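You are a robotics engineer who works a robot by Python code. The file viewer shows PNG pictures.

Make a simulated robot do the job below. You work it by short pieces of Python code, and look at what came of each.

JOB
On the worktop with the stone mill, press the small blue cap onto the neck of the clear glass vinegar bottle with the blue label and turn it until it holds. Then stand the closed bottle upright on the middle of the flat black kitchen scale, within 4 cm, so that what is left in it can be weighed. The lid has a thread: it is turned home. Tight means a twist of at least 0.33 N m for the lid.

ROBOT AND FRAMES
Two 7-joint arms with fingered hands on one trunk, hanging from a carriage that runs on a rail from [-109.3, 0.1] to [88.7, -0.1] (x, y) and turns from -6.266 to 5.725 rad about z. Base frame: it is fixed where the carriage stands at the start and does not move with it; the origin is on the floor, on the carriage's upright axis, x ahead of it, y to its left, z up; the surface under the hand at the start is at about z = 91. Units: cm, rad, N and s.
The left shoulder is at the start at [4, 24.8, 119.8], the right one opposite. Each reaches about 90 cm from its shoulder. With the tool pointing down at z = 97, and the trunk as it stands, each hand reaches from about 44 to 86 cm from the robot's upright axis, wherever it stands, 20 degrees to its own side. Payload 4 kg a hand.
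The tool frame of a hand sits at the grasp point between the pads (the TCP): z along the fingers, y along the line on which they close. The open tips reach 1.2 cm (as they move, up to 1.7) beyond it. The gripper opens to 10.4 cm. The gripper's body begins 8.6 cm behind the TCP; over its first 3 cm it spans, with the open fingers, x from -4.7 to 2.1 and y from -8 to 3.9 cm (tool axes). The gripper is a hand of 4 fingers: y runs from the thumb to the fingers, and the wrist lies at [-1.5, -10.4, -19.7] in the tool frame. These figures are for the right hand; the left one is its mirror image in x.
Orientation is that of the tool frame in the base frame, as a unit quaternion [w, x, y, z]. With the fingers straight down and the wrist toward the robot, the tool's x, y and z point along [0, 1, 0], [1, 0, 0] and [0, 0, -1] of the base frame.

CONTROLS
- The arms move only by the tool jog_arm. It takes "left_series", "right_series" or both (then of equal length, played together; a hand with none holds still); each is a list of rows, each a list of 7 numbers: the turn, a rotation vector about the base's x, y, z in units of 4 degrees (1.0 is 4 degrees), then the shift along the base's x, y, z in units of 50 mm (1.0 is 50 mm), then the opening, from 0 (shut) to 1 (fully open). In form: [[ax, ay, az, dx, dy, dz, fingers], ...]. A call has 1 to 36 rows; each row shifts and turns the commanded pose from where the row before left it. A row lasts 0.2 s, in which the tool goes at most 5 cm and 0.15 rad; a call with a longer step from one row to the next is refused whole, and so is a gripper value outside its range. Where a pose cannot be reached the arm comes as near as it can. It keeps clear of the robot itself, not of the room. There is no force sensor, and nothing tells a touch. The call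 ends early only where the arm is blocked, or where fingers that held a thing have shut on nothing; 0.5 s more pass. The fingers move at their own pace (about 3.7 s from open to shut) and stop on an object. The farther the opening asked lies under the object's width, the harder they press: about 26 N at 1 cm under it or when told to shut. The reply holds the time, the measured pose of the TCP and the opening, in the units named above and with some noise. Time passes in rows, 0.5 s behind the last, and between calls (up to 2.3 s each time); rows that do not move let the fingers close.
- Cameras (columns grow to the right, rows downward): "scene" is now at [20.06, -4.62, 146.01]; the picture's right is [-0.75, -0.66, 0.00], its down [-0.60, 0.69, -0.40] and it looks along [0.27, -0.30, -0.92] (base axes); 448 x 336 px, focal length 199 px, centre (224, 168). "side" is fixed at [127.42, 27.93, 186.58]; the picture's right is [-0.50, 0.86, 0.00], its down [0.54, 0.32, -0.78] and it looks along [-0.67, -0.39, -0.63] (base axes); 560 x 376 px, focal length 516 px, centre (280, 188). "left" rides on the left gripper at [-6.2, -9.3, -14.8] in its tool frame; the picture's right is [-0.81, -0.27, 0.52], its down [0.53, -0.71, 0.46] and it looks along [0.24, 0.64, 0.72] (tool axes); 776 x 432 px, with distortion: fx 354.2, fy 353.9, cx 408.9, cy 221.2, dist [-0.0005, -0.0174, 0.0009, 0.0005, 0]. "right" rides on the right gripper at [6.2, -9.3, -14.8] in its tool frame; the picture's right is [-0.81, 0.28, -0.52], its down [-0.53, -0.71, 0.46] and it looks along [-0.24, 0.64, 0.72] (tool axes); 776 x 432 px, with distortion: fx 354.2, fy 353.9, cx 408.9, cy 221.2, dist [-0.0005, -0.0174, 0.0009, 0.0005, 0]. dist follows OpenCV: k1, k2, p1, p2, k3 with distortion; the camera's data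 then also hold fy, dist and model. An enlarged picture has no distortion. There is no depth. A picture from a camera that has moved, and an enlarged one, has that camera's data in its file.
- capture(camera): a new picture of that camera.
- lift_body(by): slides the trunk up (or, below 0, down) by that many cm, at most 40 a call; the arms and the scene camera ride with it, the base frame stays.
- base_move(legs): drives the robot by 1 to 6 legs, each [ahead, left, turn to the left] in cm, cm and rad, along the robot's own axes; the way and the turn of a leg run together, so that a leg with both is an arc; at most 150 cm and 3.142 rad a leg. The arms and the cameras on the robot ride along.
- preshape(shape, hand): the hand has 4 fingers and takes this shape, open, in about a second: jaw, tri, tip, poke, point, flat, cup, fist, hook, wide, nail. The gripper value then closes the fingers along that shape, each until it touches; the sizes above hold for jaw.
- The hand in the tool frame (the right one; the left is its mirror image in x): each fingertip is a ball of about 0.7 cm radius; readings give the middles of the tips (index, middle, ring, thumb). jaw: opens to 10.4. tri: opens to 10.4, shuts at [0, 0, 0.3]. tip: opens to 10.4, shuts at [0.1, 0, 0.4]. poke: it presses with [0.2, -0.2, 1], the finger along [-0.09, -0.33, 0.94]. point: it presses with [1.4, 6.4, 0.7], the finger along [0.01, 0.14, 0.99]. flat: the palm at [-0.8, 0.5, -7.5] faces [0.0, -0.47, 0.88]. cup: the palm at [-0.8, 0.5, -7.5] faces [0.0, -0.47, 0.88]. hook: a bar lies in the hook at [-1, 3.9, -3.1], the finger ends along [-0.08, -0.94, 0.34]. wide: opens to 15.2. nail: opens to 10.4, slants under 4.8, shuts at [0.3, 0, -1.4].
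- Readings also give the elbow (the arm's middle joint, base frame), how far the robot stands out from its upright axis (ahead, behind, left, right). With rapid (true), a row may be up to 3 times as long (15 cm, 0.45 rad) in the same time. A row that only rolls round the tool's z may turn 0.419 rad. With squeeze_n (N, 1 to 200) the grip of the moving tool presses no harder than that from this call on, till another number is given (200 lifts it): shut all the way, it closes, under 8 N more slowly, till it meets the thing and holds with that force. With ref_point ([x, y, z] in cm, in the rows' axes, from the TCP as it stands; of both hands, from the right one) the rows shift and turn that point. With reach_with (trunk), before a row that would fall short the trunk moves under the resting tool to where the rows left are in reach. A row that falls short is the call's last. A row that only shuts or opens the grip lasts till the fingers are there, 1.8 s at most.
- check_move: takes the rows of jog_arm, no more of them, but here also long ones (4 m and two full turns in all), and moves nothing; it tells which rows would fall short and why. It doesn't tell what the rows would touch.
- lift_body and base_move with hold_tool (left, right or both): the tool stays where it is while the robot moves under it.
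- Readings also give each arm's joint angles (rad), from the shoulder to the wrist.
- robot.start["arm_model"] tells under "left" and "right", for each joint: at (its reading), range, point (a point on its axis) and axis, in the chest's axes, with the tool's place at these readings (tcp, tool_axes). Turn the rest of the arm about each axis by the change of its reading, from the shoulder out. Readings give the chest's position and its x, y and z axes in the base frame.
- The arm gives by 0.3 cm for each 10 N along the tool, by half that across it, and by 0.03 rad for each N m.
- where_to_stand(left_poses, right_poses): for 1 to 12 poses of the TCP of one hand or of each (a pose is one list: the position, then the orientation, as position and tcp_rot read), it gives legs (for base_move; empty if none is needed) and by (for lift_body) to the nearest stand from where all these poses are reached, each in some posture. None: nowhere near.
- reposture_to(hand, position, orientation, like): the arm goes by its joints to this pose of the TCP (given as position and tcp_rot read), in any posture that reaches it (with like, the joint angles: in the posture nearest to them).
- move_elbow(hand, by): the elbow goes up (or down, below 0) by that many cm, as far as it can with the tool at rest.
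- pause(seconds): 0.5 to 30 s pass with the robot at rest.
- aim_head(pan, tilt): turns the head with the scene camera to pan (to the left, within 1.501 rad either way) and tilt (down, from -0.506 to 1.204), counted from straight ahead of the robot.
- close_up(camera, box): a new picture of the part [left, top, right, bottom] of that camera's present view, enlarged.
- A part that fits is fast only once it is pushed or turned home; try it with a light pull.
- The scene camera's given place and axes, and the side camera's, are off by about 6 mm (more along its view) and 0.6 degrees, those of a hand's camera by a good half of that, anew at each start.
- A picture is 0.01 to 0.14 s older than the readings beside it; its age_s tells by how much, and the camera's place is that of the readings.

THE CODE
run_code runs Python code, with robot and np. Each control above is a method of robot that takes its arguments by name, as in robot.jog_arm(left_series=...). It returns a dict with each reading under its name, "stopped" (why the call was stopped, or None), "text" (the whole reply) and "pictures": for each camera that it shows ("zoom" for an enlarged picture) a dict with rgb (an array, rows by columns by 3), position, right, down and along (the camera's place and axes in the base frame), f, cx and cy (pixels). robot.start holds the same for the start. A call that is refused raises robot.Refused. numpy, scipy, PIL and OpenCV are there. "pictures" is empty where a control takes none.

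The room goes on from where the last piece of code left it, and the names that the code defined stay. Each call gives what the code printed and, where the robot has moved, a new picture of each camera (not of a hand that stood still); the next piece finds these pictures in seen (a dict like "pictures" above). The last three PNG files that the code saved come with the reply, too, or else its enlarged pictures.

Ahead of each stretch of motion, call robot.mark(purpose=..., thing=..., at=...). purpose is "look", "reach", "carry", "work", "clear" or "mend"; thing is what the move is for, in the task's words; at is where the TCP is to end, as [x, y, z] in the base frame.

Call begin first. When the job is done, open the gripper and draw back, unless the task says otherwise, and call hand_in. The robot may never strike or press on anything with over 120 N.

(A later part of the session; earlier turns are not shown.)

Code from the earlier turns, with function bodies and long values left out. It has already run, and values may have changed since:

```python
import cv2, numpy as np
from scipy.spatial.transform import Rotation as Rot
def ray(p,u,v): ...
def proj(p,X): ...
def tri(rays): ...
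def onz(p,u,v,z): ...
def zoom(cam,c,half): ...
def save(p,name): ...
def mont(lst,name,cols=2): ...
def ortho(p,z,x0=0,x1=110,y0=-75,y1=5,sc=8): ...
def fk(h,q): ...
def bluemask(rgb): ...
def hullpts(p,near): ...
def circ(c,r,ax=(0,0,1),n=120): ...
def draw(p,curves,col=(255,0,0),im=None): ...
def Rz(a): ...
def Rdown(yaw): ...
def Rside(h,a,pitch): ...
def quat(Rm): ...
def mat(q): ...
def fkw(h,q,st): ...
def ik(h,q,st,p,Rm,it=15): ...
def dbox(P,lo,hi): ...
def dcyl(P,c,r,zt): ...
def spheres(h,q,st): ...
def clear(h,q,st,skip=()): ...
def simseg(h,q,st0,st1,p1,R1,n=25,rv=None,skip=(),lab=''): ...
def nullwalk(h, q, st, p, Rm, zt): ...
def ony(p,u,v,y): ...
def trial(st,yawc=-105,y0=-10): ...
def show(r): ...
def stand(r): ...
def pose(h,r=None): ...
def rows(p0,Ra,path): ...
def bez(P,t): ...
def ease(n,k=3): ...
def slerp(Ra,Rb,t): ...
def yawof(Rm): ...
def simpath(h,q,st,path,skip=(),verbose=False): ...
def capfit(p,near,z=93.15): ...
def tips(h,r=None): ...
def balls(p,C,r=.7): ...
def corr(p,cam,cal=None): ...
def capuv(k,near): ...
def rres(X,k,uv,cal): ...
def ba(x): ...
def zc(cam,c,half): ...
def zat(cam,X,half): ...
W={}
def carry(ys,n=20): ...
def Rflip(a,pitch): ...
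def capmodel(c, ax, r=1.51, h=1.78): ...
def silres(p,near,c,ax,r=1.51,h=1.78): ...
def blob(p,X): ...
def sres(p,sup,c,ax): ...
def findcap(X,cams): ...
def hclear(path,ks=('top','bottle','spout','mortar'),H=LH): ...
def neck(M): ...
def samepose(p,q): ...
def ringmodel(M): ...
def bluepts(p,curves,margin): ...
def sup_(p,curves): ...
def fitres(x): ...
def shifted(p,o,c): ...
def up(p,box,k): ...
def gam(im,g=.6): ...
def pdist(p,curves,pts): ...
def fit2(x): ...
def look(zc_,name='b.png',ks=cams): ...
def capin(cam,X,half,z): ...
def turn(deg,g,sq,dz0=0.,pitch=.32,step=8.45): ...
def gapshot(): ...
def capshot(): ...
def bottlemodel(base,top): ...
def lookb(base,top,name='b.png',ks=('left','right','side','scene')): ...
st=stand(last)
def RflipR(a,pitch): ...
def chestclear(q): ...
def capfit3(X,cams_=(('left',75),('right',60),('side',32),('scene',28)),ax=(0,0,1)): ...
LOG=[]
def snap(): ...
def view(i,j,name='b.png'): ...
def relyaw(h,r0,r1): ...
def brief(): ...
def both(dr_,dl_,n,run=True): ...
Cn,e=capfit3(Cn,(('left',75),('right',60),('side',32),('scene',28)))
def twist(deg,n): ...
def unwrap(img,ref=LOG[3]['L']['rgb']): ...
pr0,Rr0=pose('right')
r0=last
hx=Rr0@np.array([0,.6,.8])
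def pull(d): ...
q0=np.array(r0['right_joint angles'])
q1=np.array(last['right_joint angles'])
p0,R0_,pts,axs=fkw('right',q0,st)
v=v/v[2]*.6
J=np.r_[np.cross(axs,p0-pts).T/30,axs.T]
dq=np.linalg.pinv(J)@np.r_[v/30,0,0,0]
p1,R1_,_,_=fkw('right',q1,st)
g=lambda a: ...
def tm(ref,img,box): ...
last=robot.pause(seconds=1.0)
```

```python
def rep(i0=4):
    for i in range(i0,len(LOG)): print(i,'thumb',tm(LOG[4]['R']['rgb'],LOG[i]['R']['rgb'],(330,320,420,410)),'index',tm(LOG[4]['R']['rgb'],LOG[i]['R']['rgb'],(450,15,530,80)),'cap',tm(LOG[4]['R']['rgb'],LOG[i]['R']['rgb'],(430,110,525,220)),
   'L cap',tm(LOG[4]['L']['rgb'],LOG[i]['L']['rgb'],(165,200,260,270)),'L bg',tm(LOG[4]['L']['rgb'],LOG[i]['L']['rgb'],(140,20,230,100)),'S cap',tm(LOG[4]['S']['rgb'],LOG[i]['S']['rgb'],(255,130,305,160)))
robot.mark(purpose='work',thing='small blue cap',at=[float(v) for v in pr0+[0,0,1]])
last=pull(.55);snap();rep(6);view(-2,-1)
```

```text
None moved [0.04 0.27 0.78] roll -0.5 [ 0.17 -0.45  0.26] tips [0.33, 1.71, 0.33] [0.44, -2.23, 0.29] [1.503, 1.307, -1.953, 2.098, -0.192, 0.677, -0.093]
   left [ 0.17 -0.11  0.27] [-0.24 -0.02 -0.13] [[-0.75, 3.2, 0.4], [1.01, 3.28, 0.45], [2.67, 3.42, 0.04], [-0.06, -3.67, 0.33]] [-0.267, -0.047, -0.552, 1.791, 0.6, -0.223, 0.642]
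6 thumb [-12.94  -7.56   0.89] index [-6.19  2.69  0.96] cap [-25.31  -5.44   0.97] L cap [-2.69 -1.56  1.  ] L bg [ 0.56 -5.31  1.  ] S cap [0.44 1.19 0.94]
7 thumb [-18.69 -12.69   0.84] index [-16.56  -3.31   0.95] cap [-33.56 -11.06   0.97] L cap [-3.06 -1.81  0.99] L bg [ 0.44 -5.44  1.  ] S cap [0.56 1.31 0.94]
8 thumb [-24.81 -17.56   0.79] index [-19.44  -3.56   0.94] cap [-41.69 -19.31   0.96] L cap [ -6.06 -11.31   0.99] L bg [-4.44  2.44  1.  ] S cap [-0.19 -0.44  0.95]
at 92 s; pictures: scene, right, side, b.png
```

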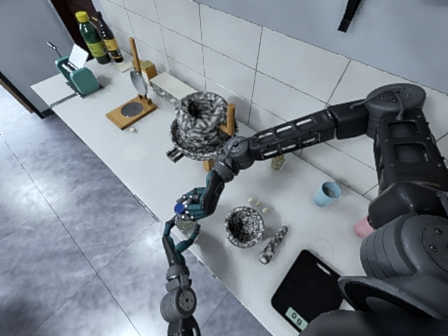

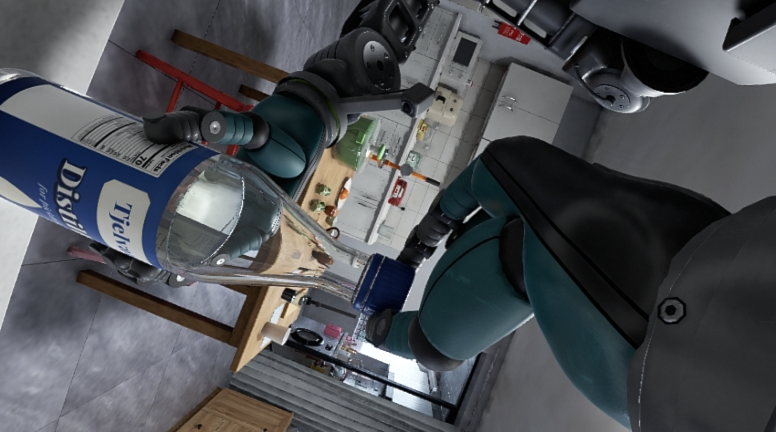

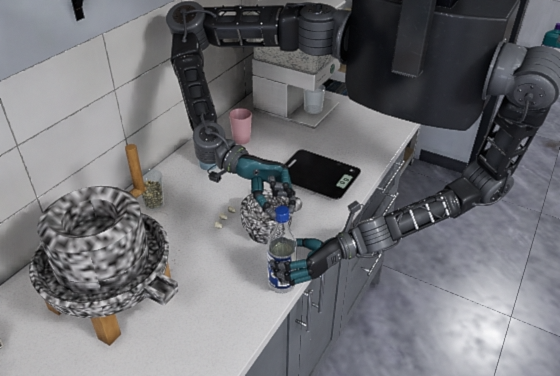

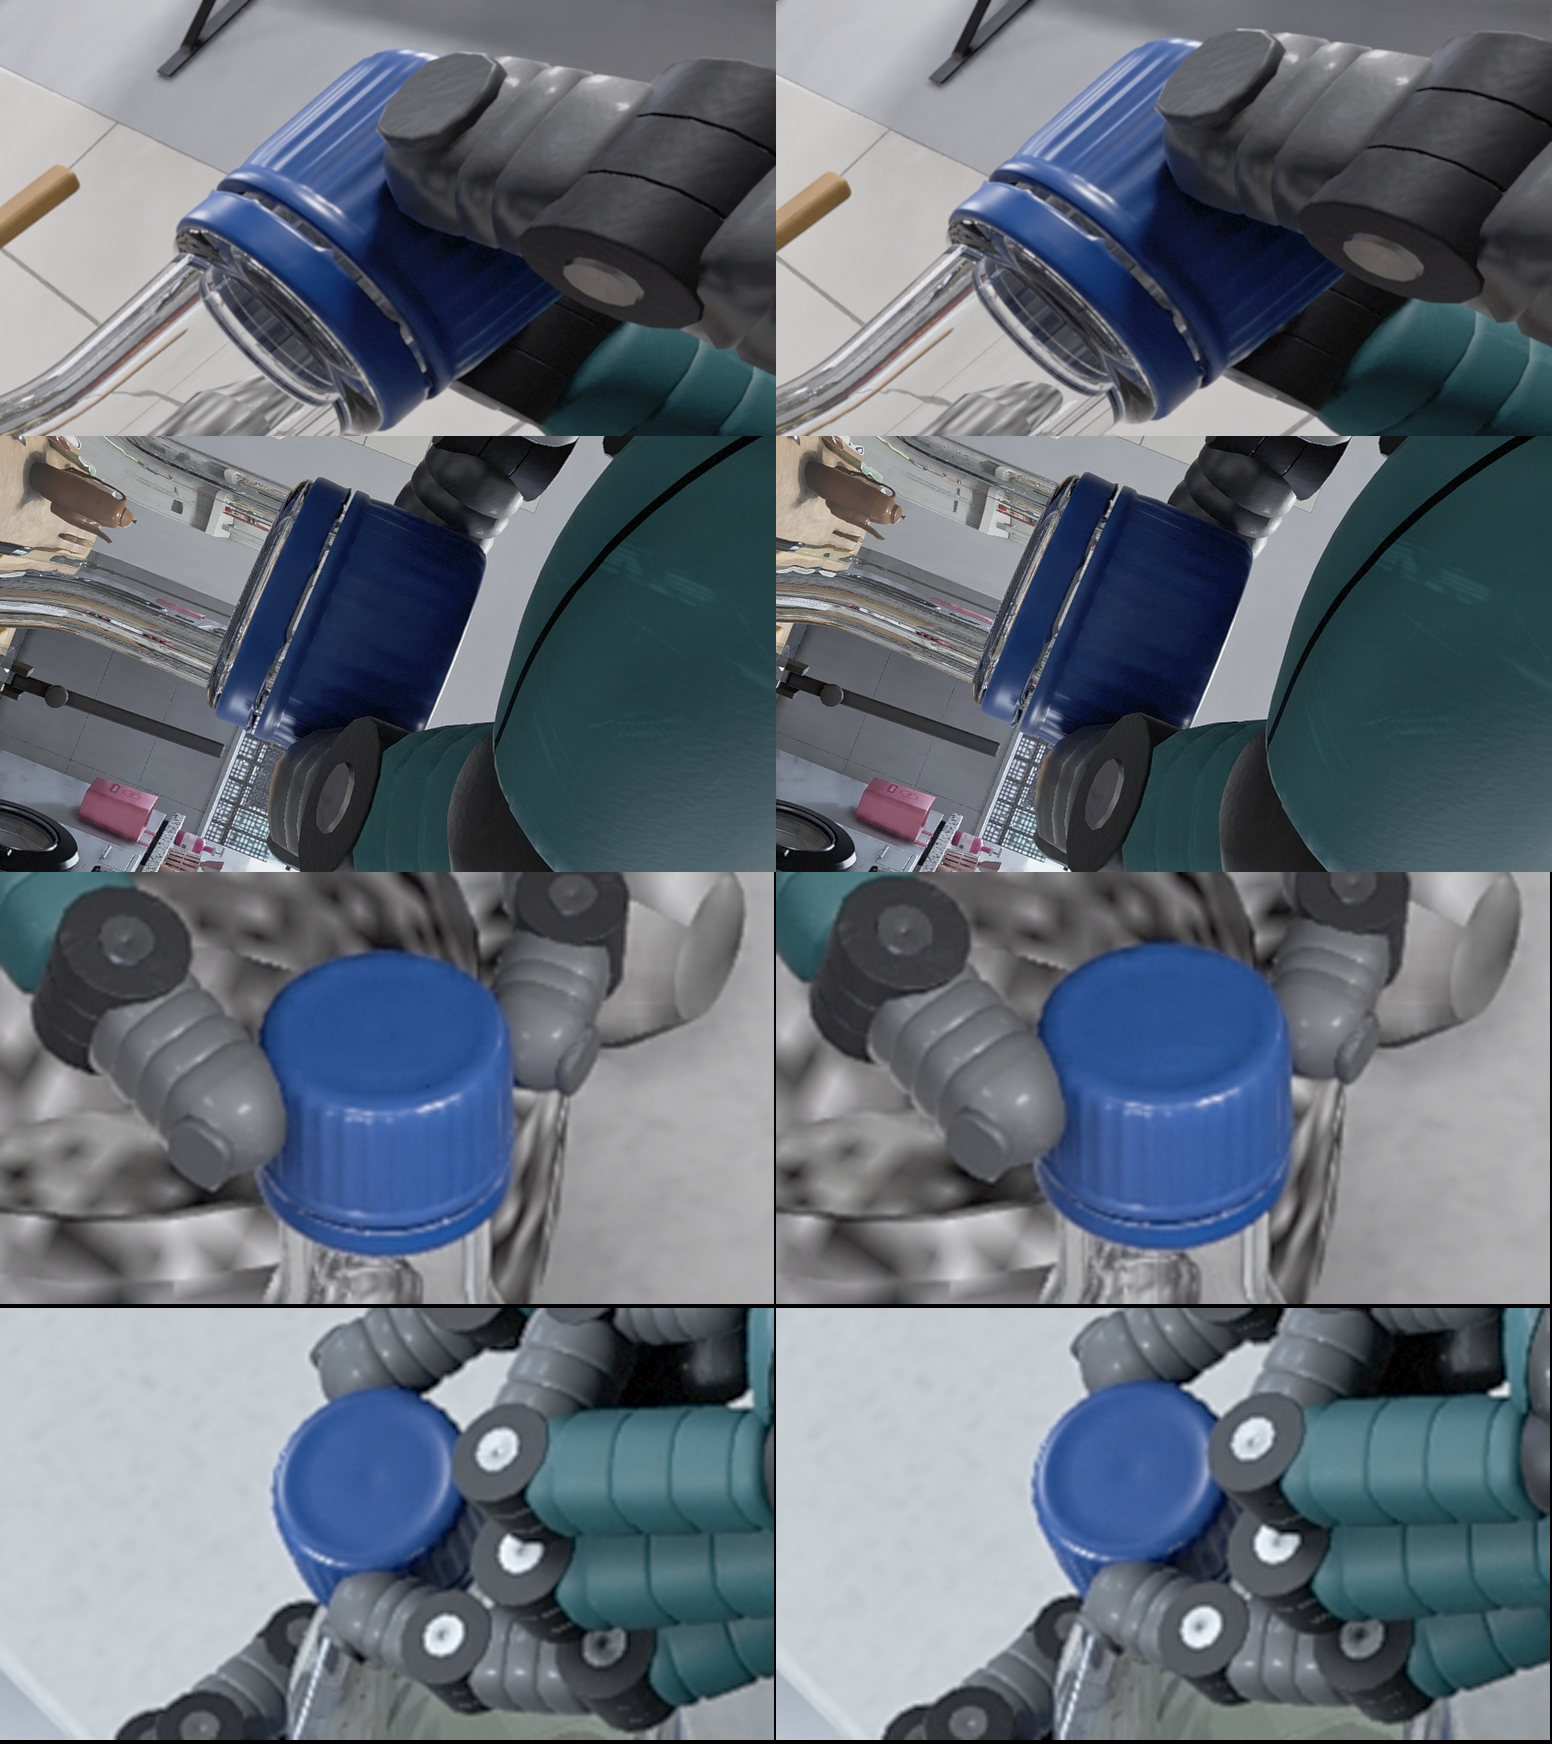

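```python
robot.mark(purpose='work',thing='small blue cap',at=[float(v) for v in pr0+[0,0,1.8]])
last=pull(1.2);snap();rep(8);view(-2,-1)
```

```text
stopped in row 2 (right hand): the held thing left the tool; the commanded pose is now the measured one moved [0.35 0.4  2.39] roll -0.47 [ 0.33 -0.48  0.06] tips [0.14, 0.74, 0.5] [-0.07, -0.58, 0.35] [1.529, 1.319, -1.941, 2.117, -0.204, 0.675, -0.047]
   left [ 0.01 -0.09 -0.11] [ 0.32 -0.8   0.26] [[-0.75, 3.2, 0.4], [1.16, 3.28, 0.42], [2.71, 3.52, -0.01], [-0.06, -3.67, 0.33]] [-0.267, -0.045, -0.557, 1.782, 0.597, -0.199, 0.634]
8 thumb [-24.81 -17.56   0.79] index [-19.44  -3.56   0.94] cap [-41.69 -19.31   0.96] L cap [ -6.06 -11.31   0.99] L bg [-4.44  2.44  1.  ] S cap [-0.19 -0.44  0.95]
9 thumb [  40.56 -140.81    0.65] index [-48.56  88.44   0.78] cap [-178.56 -101.56    0.91] L cap [-11.44 -14.94   0.99] L bg [-10.56   9.69   1.  ] S cap [-151.56   42.56    0.53]
at 94 s; pictures: scene, right, side, b.png
```

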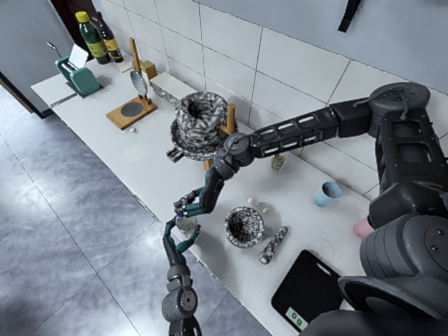

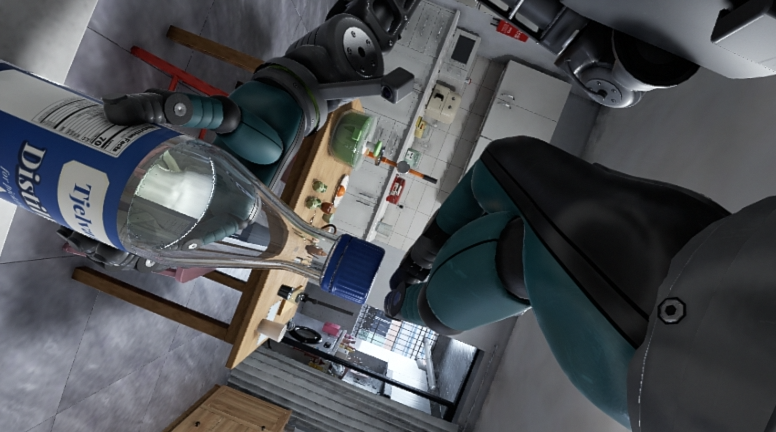

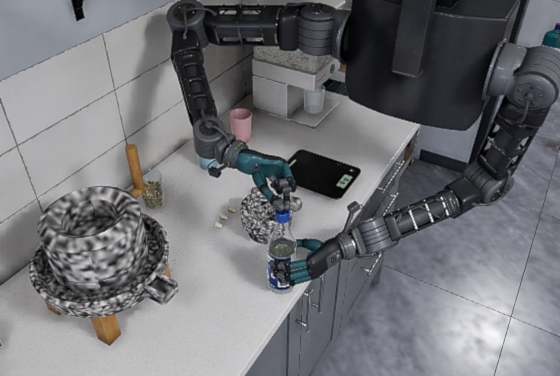

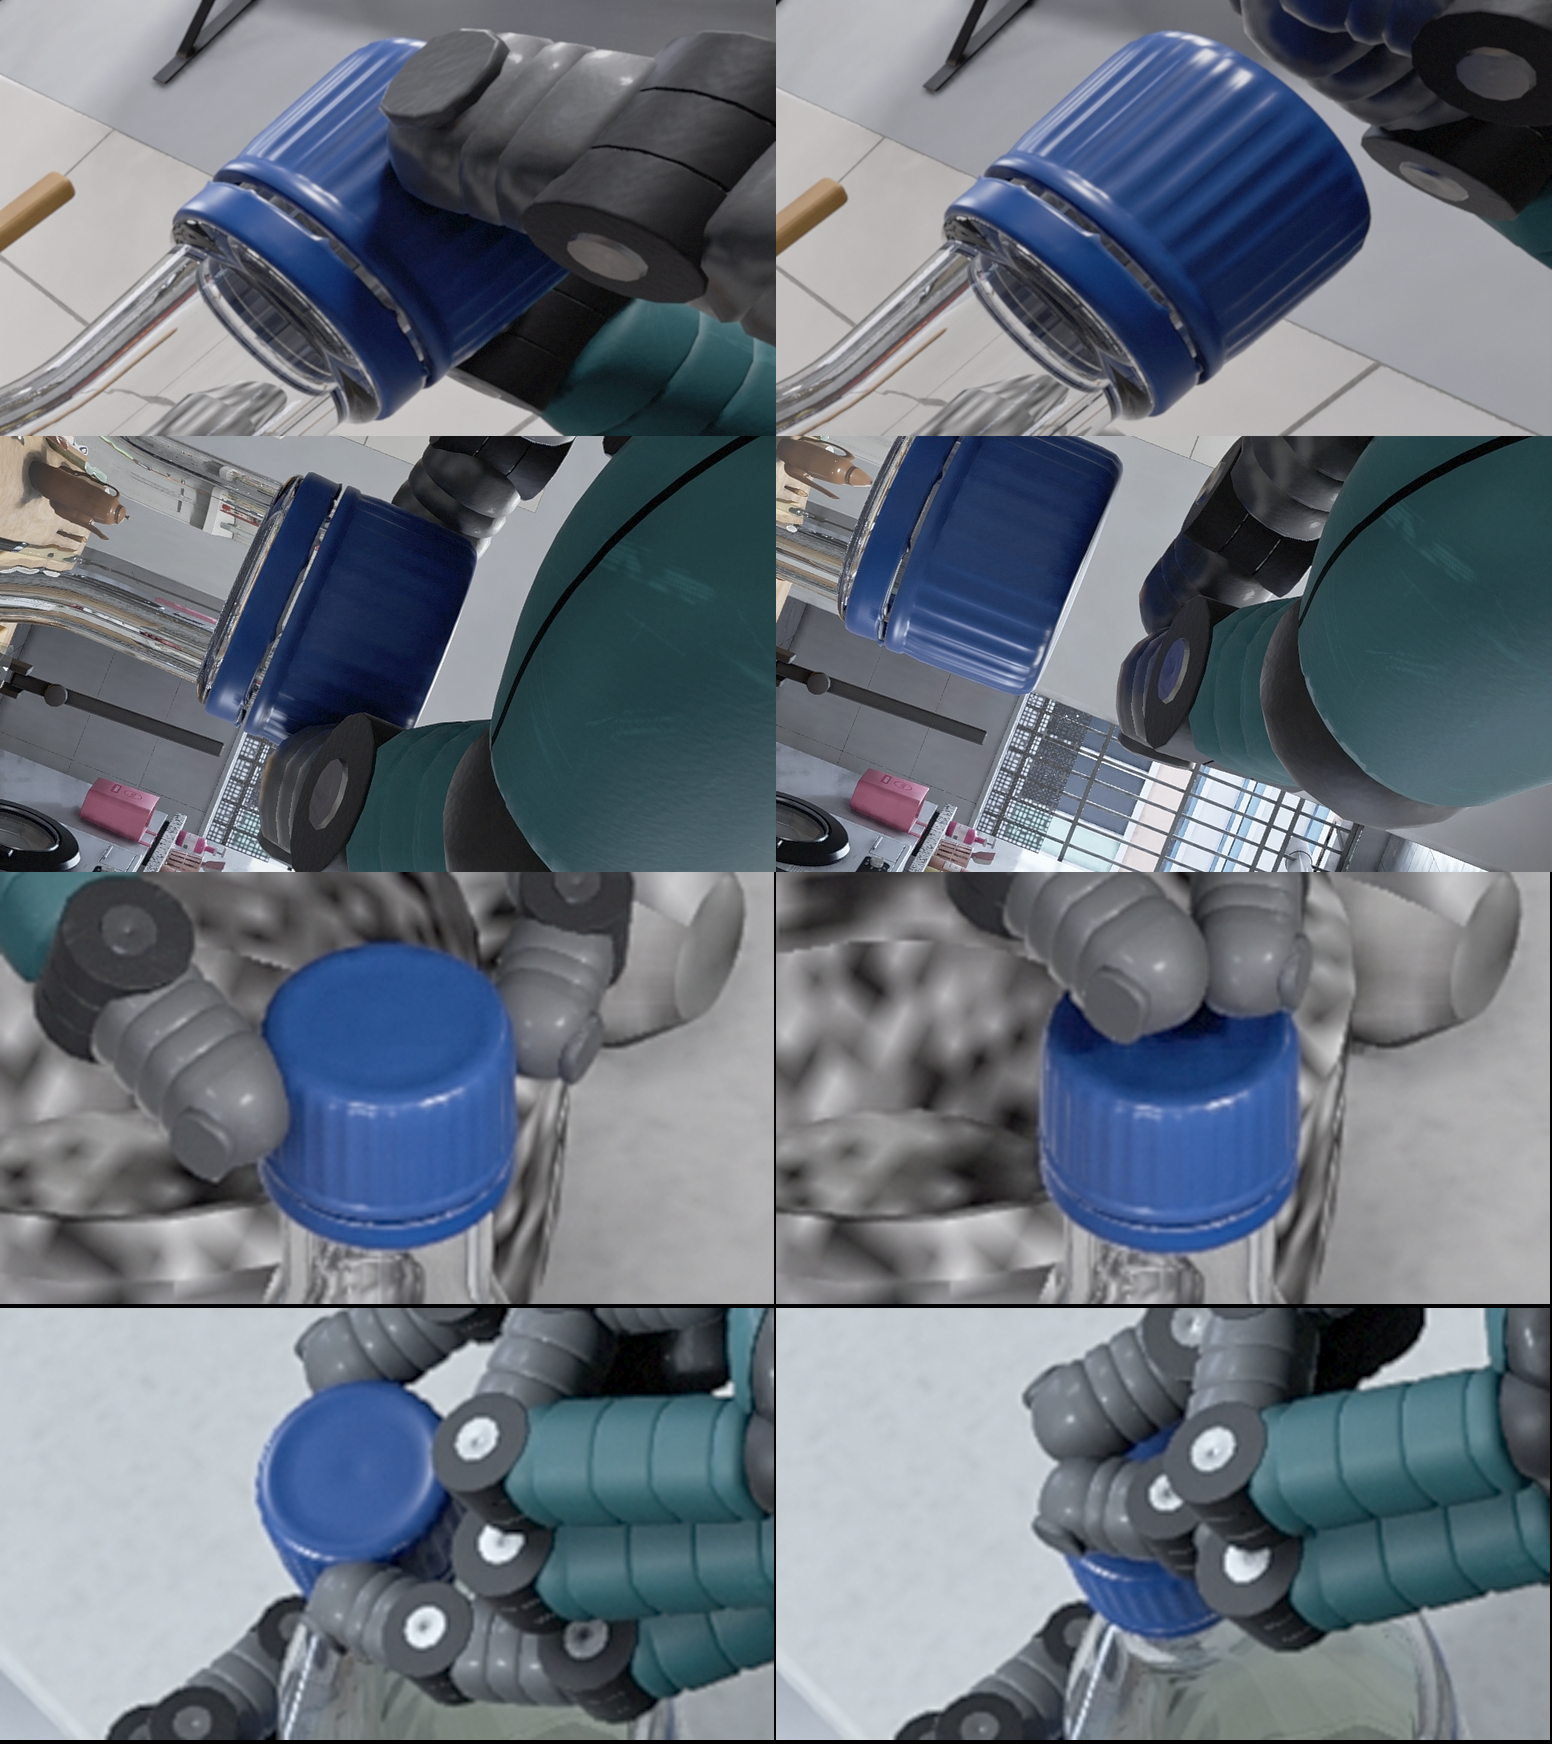

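```python
robot.mark(purpose='work',thing='small blue cap',at=[float(v) for v in Cn])
last=robot.preshape(shape='tri',hand='right');print(last['right_fingertips'])
Cn,e=capfit3(Cn);print(Cn,e)
pr,Rr=pose('right');st=stand(last)
def Rtri(a,pit=36,roll=4):
    Rm=RflipR(a,pit);fw=np.array([np.cos(np.radians(a)),np.sin(np.radians(a)),0]);return Rot.from_rotvec(np.radians(roll)*fw).as_matrix()@Rm
Ra=Rtri(60);print('y_t',Ra[:,1])
fw=Ra[:,2]*[1,1,0];fw/=np.linalg.norm(fw)
tgr=Cn+[0,0,-.24]-Ra@np.array([0,-.05,.35])
T=ease(7,2)
PR=[(bez([pr,tgr+[0,0,1.5],tgr],t),slerp(Rr,Ra,t),.46) for t in T]+[(tgr,Ra,.46)]
q=simpath('right',last['right_joint angles'],st,PR,skip=('bottle',))
rest=[(tgr,Rtri(a),.46) for a in np.arange(55,15,-5)]
simpath('right',q,st,rest,skip=('bottle',),verbose=True)
c=robot.check_move(right_series=rows(pr,Rr,PR+rest[:5]));print(c['text'])
if 'every row is in reach' in c['text']:
    last=robot.jog_arm(right_series=rows(pr,Rr,PR));snap();brief()
    ims=[]
    for cam,half in [('left',100),('right',70),('side',32),('scene',28)]:
        p=zat(cam,Cn,half)
        if cam in('side','scene'):H,Wd=p['rgb'].shape[:2];p=up(p,(Wd//2-150,H//2-100,Wd//2+150,H//2+100),2.5)
        W['k'+cam]=p;ims.append(draw(p,balls(p,tips('right')[[0,1,3]])+capmodel(Cn,(0,0,1),1.56,1.75),im=gam(p['rgb'],.7)))
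    mont(ims,'b.png');print(tips('right')-Cn)
```

```text
[[0.78, 5.61, 0.36], [-1.17, 5.35, 0.48], [-2.5, -0.85, -5.52], [0.0, -5.32, 0.29]]
[ 56.79414786 -12.26602989 113.96584001] 0.036425205252375234
y_t [-0.86391581  0.49878203  0.06975647]
  right err 0.000 jump 0.08 q [ 1.69  1.14 -2.04  1.95 -0.39  0.92  0.35] elb [ 34. -53. 138.] {'wall': 6.7, 'handle': 6.3}
[ 56.6 -12.5 113.9] 145 [ 1.69  1.19 -2.05  2.01 -0.4   0.83  0.39] [ 33. -54. 138.] 0.0
[ 56.6 -12.5 113.9] 140 [ 1.7   1.22 -2.06  2.07 -0.42  0.73  0.44] [ 32. -54. 138.] 0.0
[ 56.6 -12.5 113.9] 135 [ 1.71  1.26 -2.08  2.13 -0.45  0.63  0.49] [ 31. -55. 138.] 0.0
[ 56.6 -12.5 113.9] 130 [ 1.73  1.29 -2.11  2.18 -0.49  0.52  0.55] [ 30. -55. 138.] 0.0
[ 56.6 -12.5 113.9] 125 [ 1.76  1.31 -2.15  2.23 -0.54  0.42  0.63] [ 29. -55. 138.] 0.0
[ 56.6 -12.5 113.9] 120 [ 1.8   1.33 -2.21  2.29 -0.62  0.3   0.73] [ 29. -56. 139.] 0.0
[ 56.6 -12.5 113.9] 115 [ 1.9   1.32 -2.32  2.34 -0.72  0.18  0.87] [ 29. -56. 139.] 0.0
[ 56.6 -12.5 113.9] 110 [ 2.08  1.27 -2.53  2.38 -0.8   0.02  1.01] [ 29. -55. 141.] 0.0
  right err 0.000 jump 0.21 q [ 2.08  1.27 -2.53  2.38 -0.8   0.02  1.01] elb [ 29. -55. 141.] {'wall': 6.4, 'handle': 6.9}
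every row is in reach
right fingertips at the last pose, as now bent (base frame): [[53.0, -7.8, 113.6], [53.9, -7.2, 115.0], [54.8, -15.1, 119.3], [60.0, -17.3, 113.6]]
None R [-13.3   12.98   5.18] L [ 0.08 -0.62 24.06]
  right_position [56.5, -12.57, 113.93]
  right_grip_width 4.77
  right_fingertips [[0.92, 3.03, 0.42], [-0.84, 3.11, 0.35], [-2.5, -0.69, -5.52], [0.02, -3.11, 0.33]]
  right_joint angles [1.676, 1.154, -2.023, 1.963, -0.401, 0.922, 0.36]
  right_elbow [34.2, -53.5, 138.38]
  left_position [56.92, -12.95, 101.04]
  left_fingertips [[-0.7, 3.3, 0.41], [1.16, 3.28, 0.42], [2.71, 3.52, -0.01], [-0.22, -3.59, 0.29]]
  left_joint angles [-0.267, -0.044, -0.559, 1.78, 0.597, -0.199, 0.634]
[[-3.06880668  1.0721811  -0.81761765]
 [-2.56124951  1.90740338  0.64992773]
 [-0.89065382 -3.42439507  5.17027454]
 [ 2.50600091 -1.63150186 -0.45800855]]
at 97 s; pictures: scene, right, side, b.png
```

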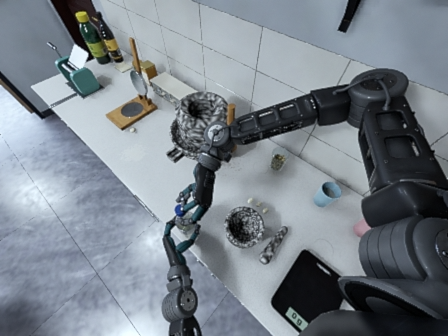

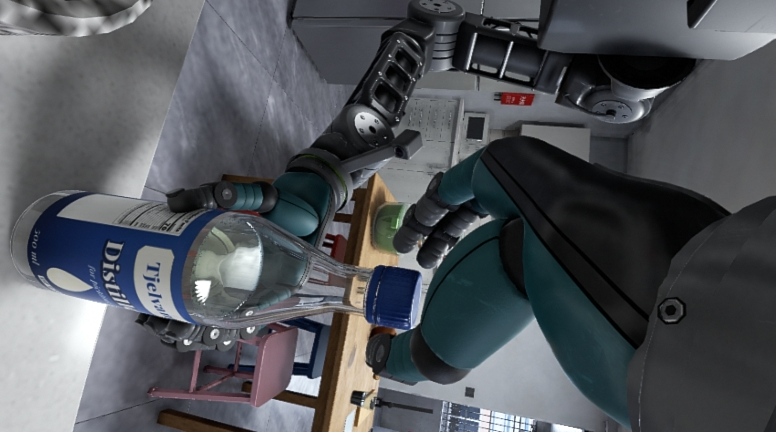

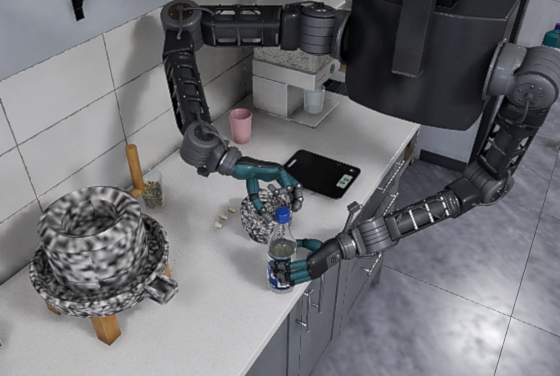

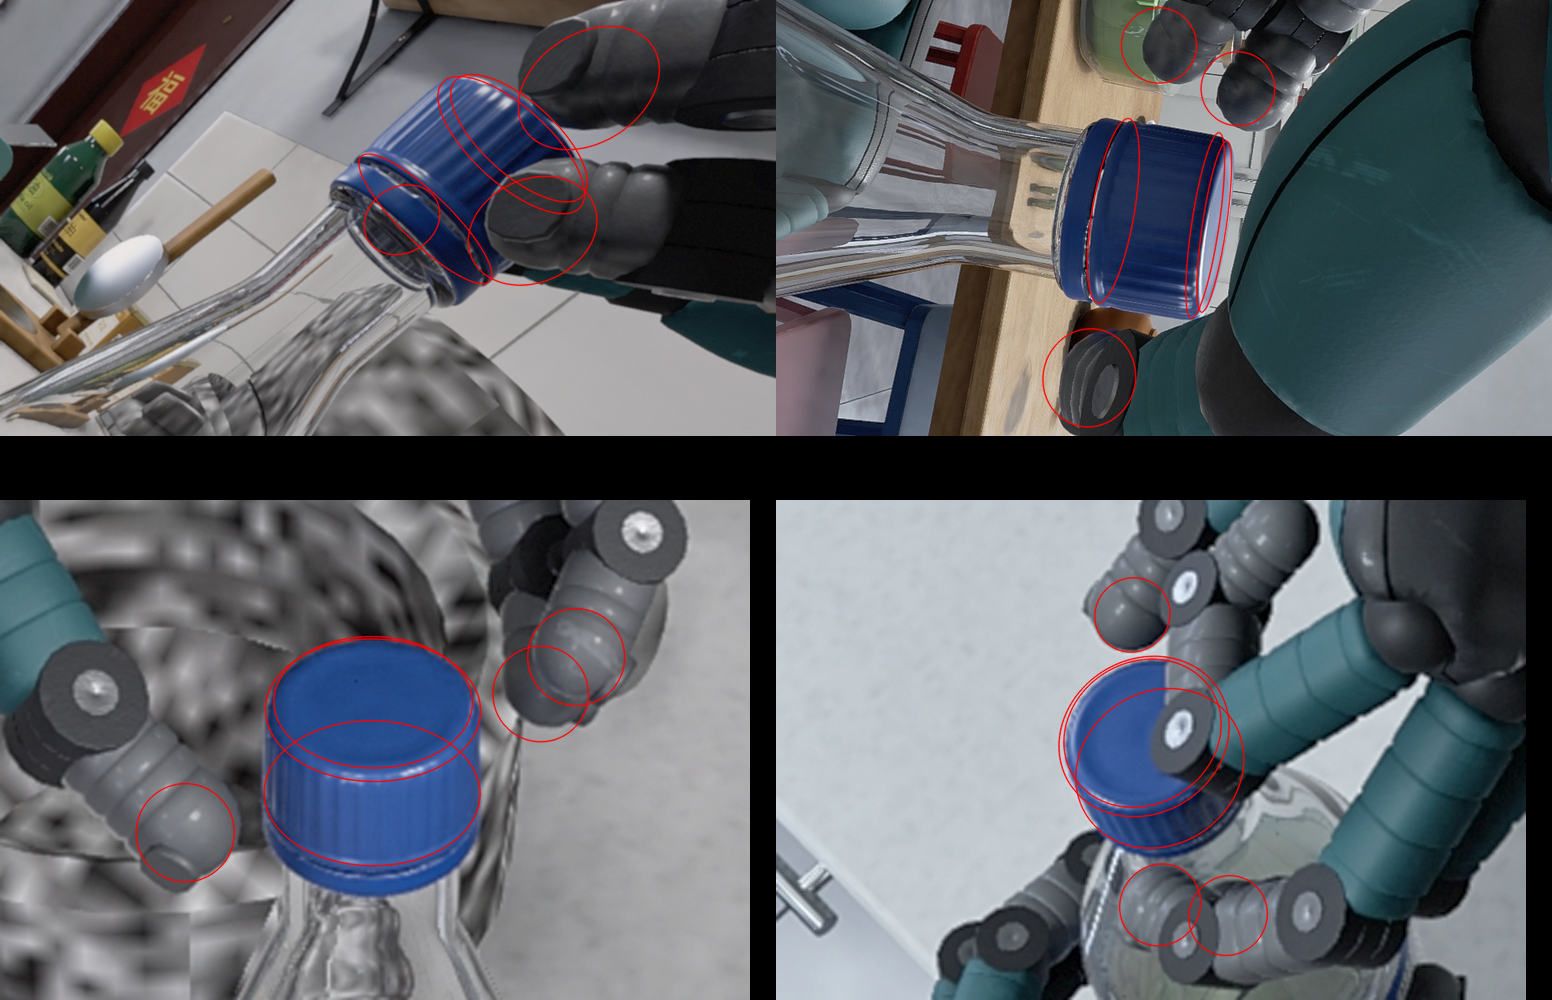

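```python
pr,Rr=pose('right');d=np.array([0,0,-.1])-.08*Rr[:,1]
robot.mark(purpose='work',thing='small blue cap',at=[float(v) for v in Cn])
last=robot.jog_arm(right_series=[[0,0,0,*map(float,d/5),.36]]+[[0,0,0,0,0,0,0.]]*6,squeeze_n=200);snap();brief();I1=len(LOG)-1
print(tips('right')-Cn);view(-2,-1)
```

```text
None R [-13.37  13.12   5.16] L [-0.09 -0.67 24.12]
  right_position [56.58, -12.44, 114.0]
  right_grip_width 2.15
  right_fingertips [[0.79, 1.78, 0.44], [-0.87, 1.85, 0.4], [-2.5, -0.5, -6.5], [0.05, -2.1, 0.28]]
  right_joint angles [1.674, 1.148, -2.021, 1.958, -0.4, 0.922, 0.36]
  right_elbow [34.15, -53.08, 138.07]
  left_position [56.89, -12.95, 101.06]
  left_fingertips [[-0.61, 3.15, 0.45], [1.16, 3.28, 0.42], [2.78, 3.56, 0.04], [-0.08, -3.7, 0.35]]
  left_joint angles [-0.265, -0.044, -0.559, 1.782, 0.599, -0.197, 0.634]
[[-1.85936815  0.65331889 -0.73716556]
 [-1.36283497  1.4587977   0.62912822]
 [-1.32617786 -3.89699243  5.83523697]
 [ 1.6842243  -1.04787949 -0.31707433]]
at 100 s; pictures: scene, right, side, b.png
```

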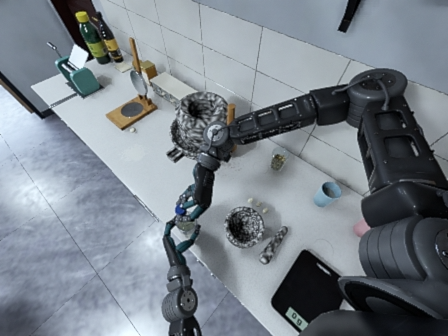

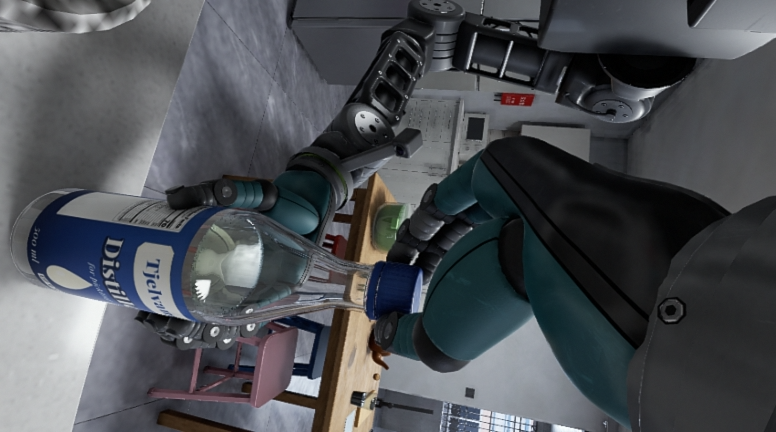

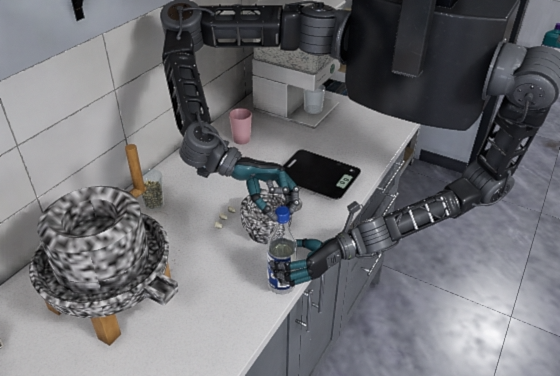

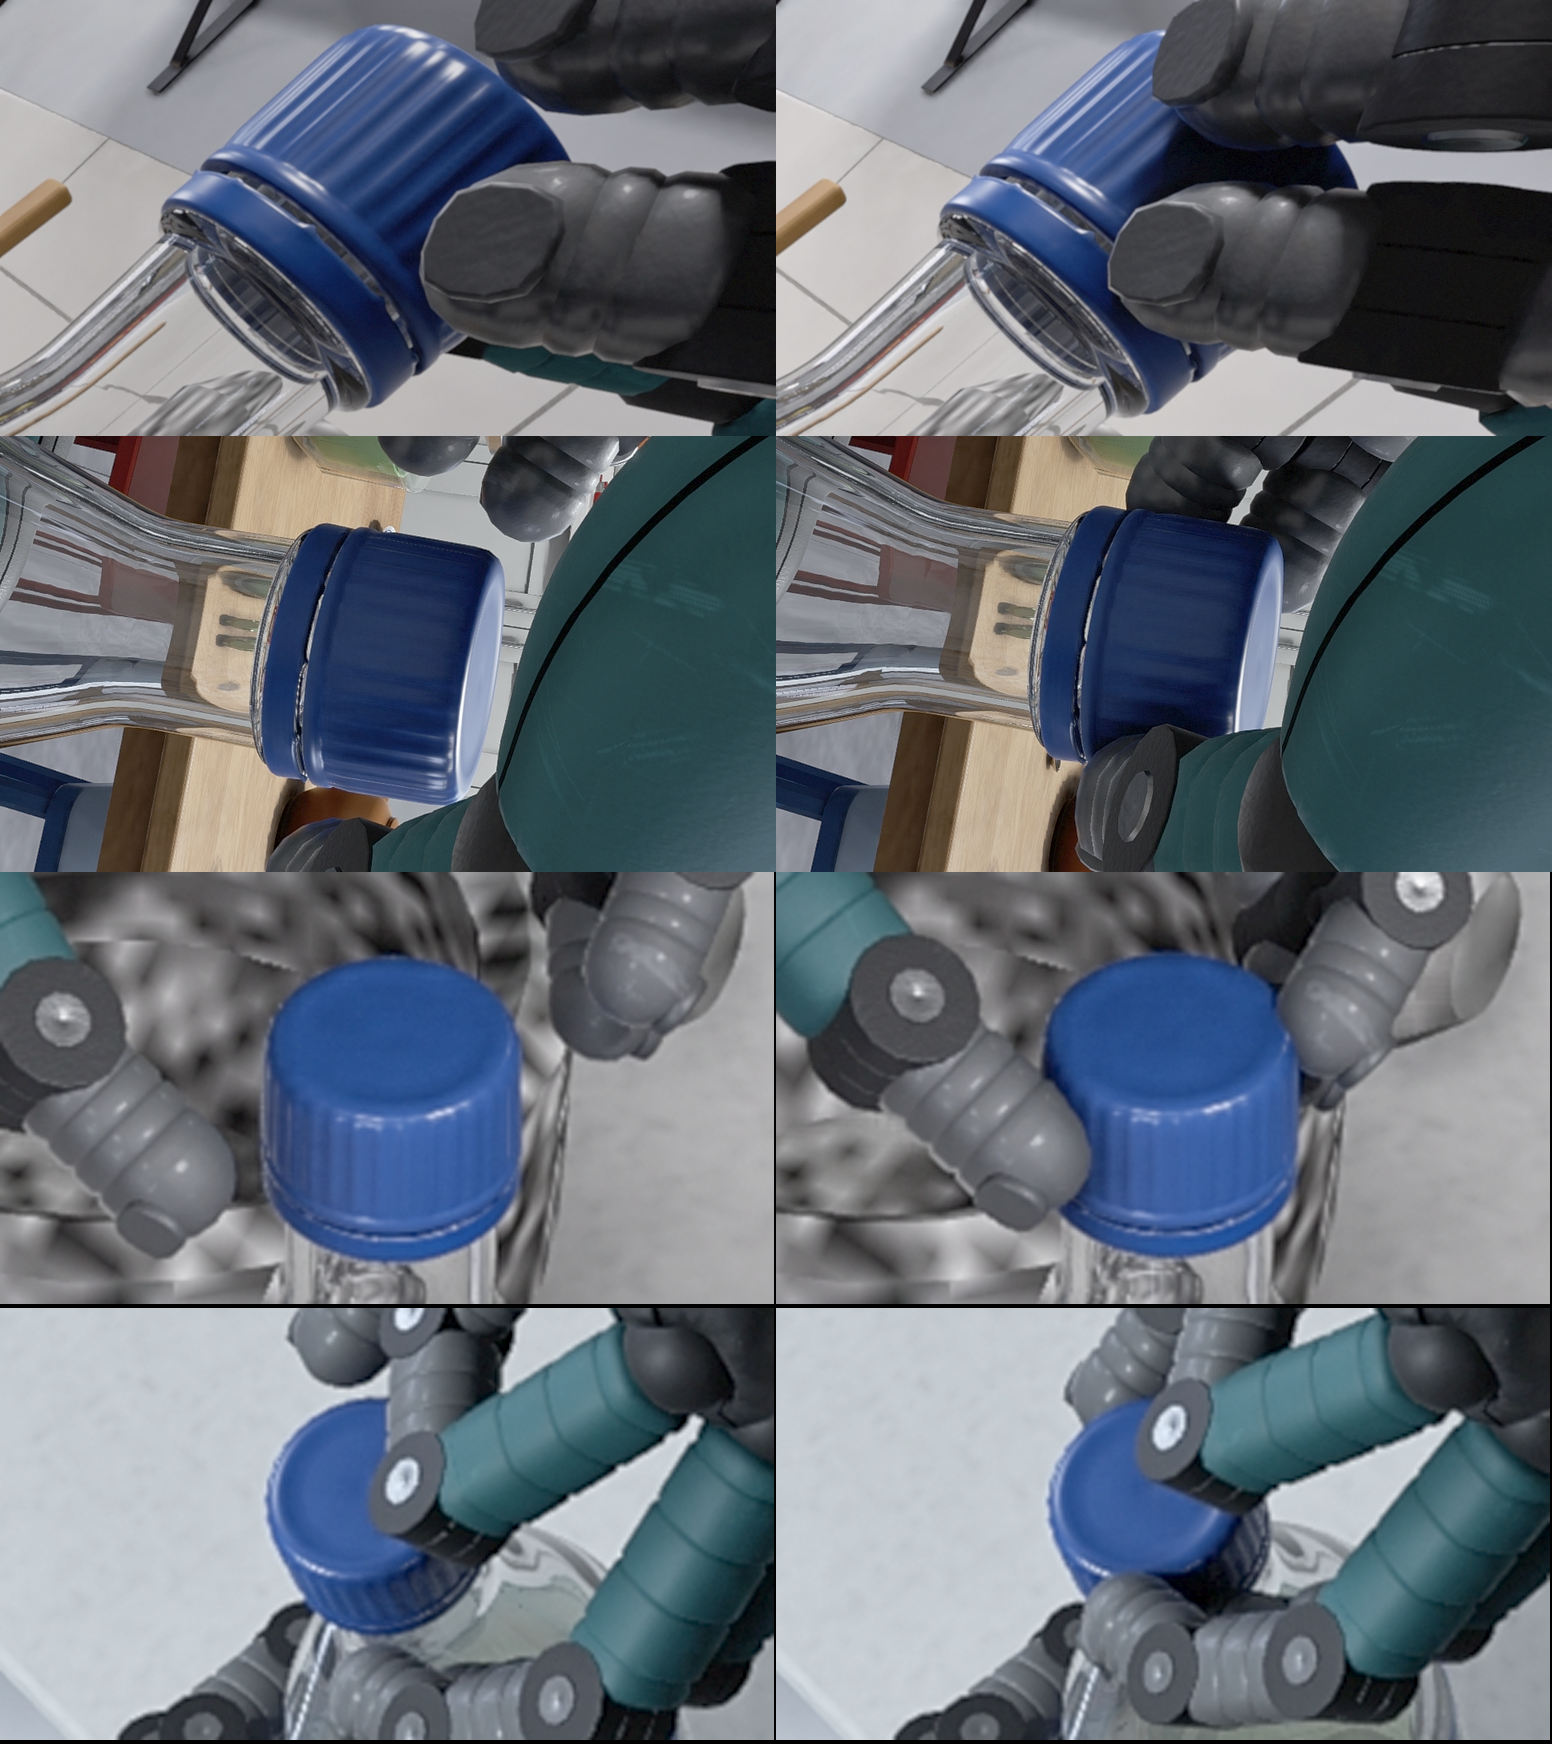

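```python
def twist(deg,n):
    pr,Rr=pose('right');ref=Rr@np.array([0,-.1,.35])
    return robot.jog_arm(right_series=[[0,0,float(-deg/n/4),0,0,0,0.]]*n,ref_point=[float(v) for v in ref])
robot.mark(purpose='work',thing='small blue cap',at=[float(v) for v in Cn])
last=twist(7,1);snap();brief()
if last['stopped'] is None and last['right_fingertips'][1][1]>1.3:
    last=twist(8,1);snap();brief()
view(I1,-1);save(np.vstack([unwrap(e['L']['rgb']) for e in LOG[I1-2:]]),'a.png')
```

```text
None R [-12.55  13.81  -1.6 ] L [-0.08 -0.65 23.89]
  right_position [56.59, -12.4, 114.03]
  right_grip_width 2.13
  right_fingertips [[0.86, 1.75, 0.4], [-0.87, 1.85, 0.4], [-2.5, -0.5, -6.5], [-0.1, -2.11, 0.3]]
  right_joint angles [1.681, 1.204, -2.032, 2.037, -0.422, 0.792, 0.421]
  right_elbow [32.63, -54.0, 138.06]
  left_position [56.92, -12.91, 101.07]
  left_fingertips [[-0.61, 3.27, 0.4], [1.16, 3.28, 0.42], [2.78, 3.56, 0.04], [-0.14, -3.59, 0.26]]
  left_joint angles [-0.264, -0.04, -0.559, 1.782, 0.6, -0.201, 0.635]
None R [-11.71  14.79  -8.77] L [-0.07 -0.48 23.44]
  right_position [56.55, -12.34, 113.85]
  right_grip_width 2.13
  right_fingertips [[0.95, 1.72, 0.31], [-1.01, 1.79, 0.32], [-2.65, -0.41, -6.46], [-0.23, -2.18, 0.3]]
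  right_joint angles [1.689, 1.257, -2.053, 2.122, -0.466, 0.642, 0.501]
  right_elbow [31.25, -54.87, 137.89]
  left_position [56.95, -12.92, 101.07]
  left_fingertips [[-0.61, 3.27, 0.4], [1.16, 3.28, 0.42], [2.78, 3.56, 0.04], [-0.14, -3.59, 0.26]]
  left_joint angles [-0.258, -0.035, -0.56, 1.782, 0.607, -0.204, 0.637]
at 101 s; pictures: scene, right, side, b.png, a.png
```

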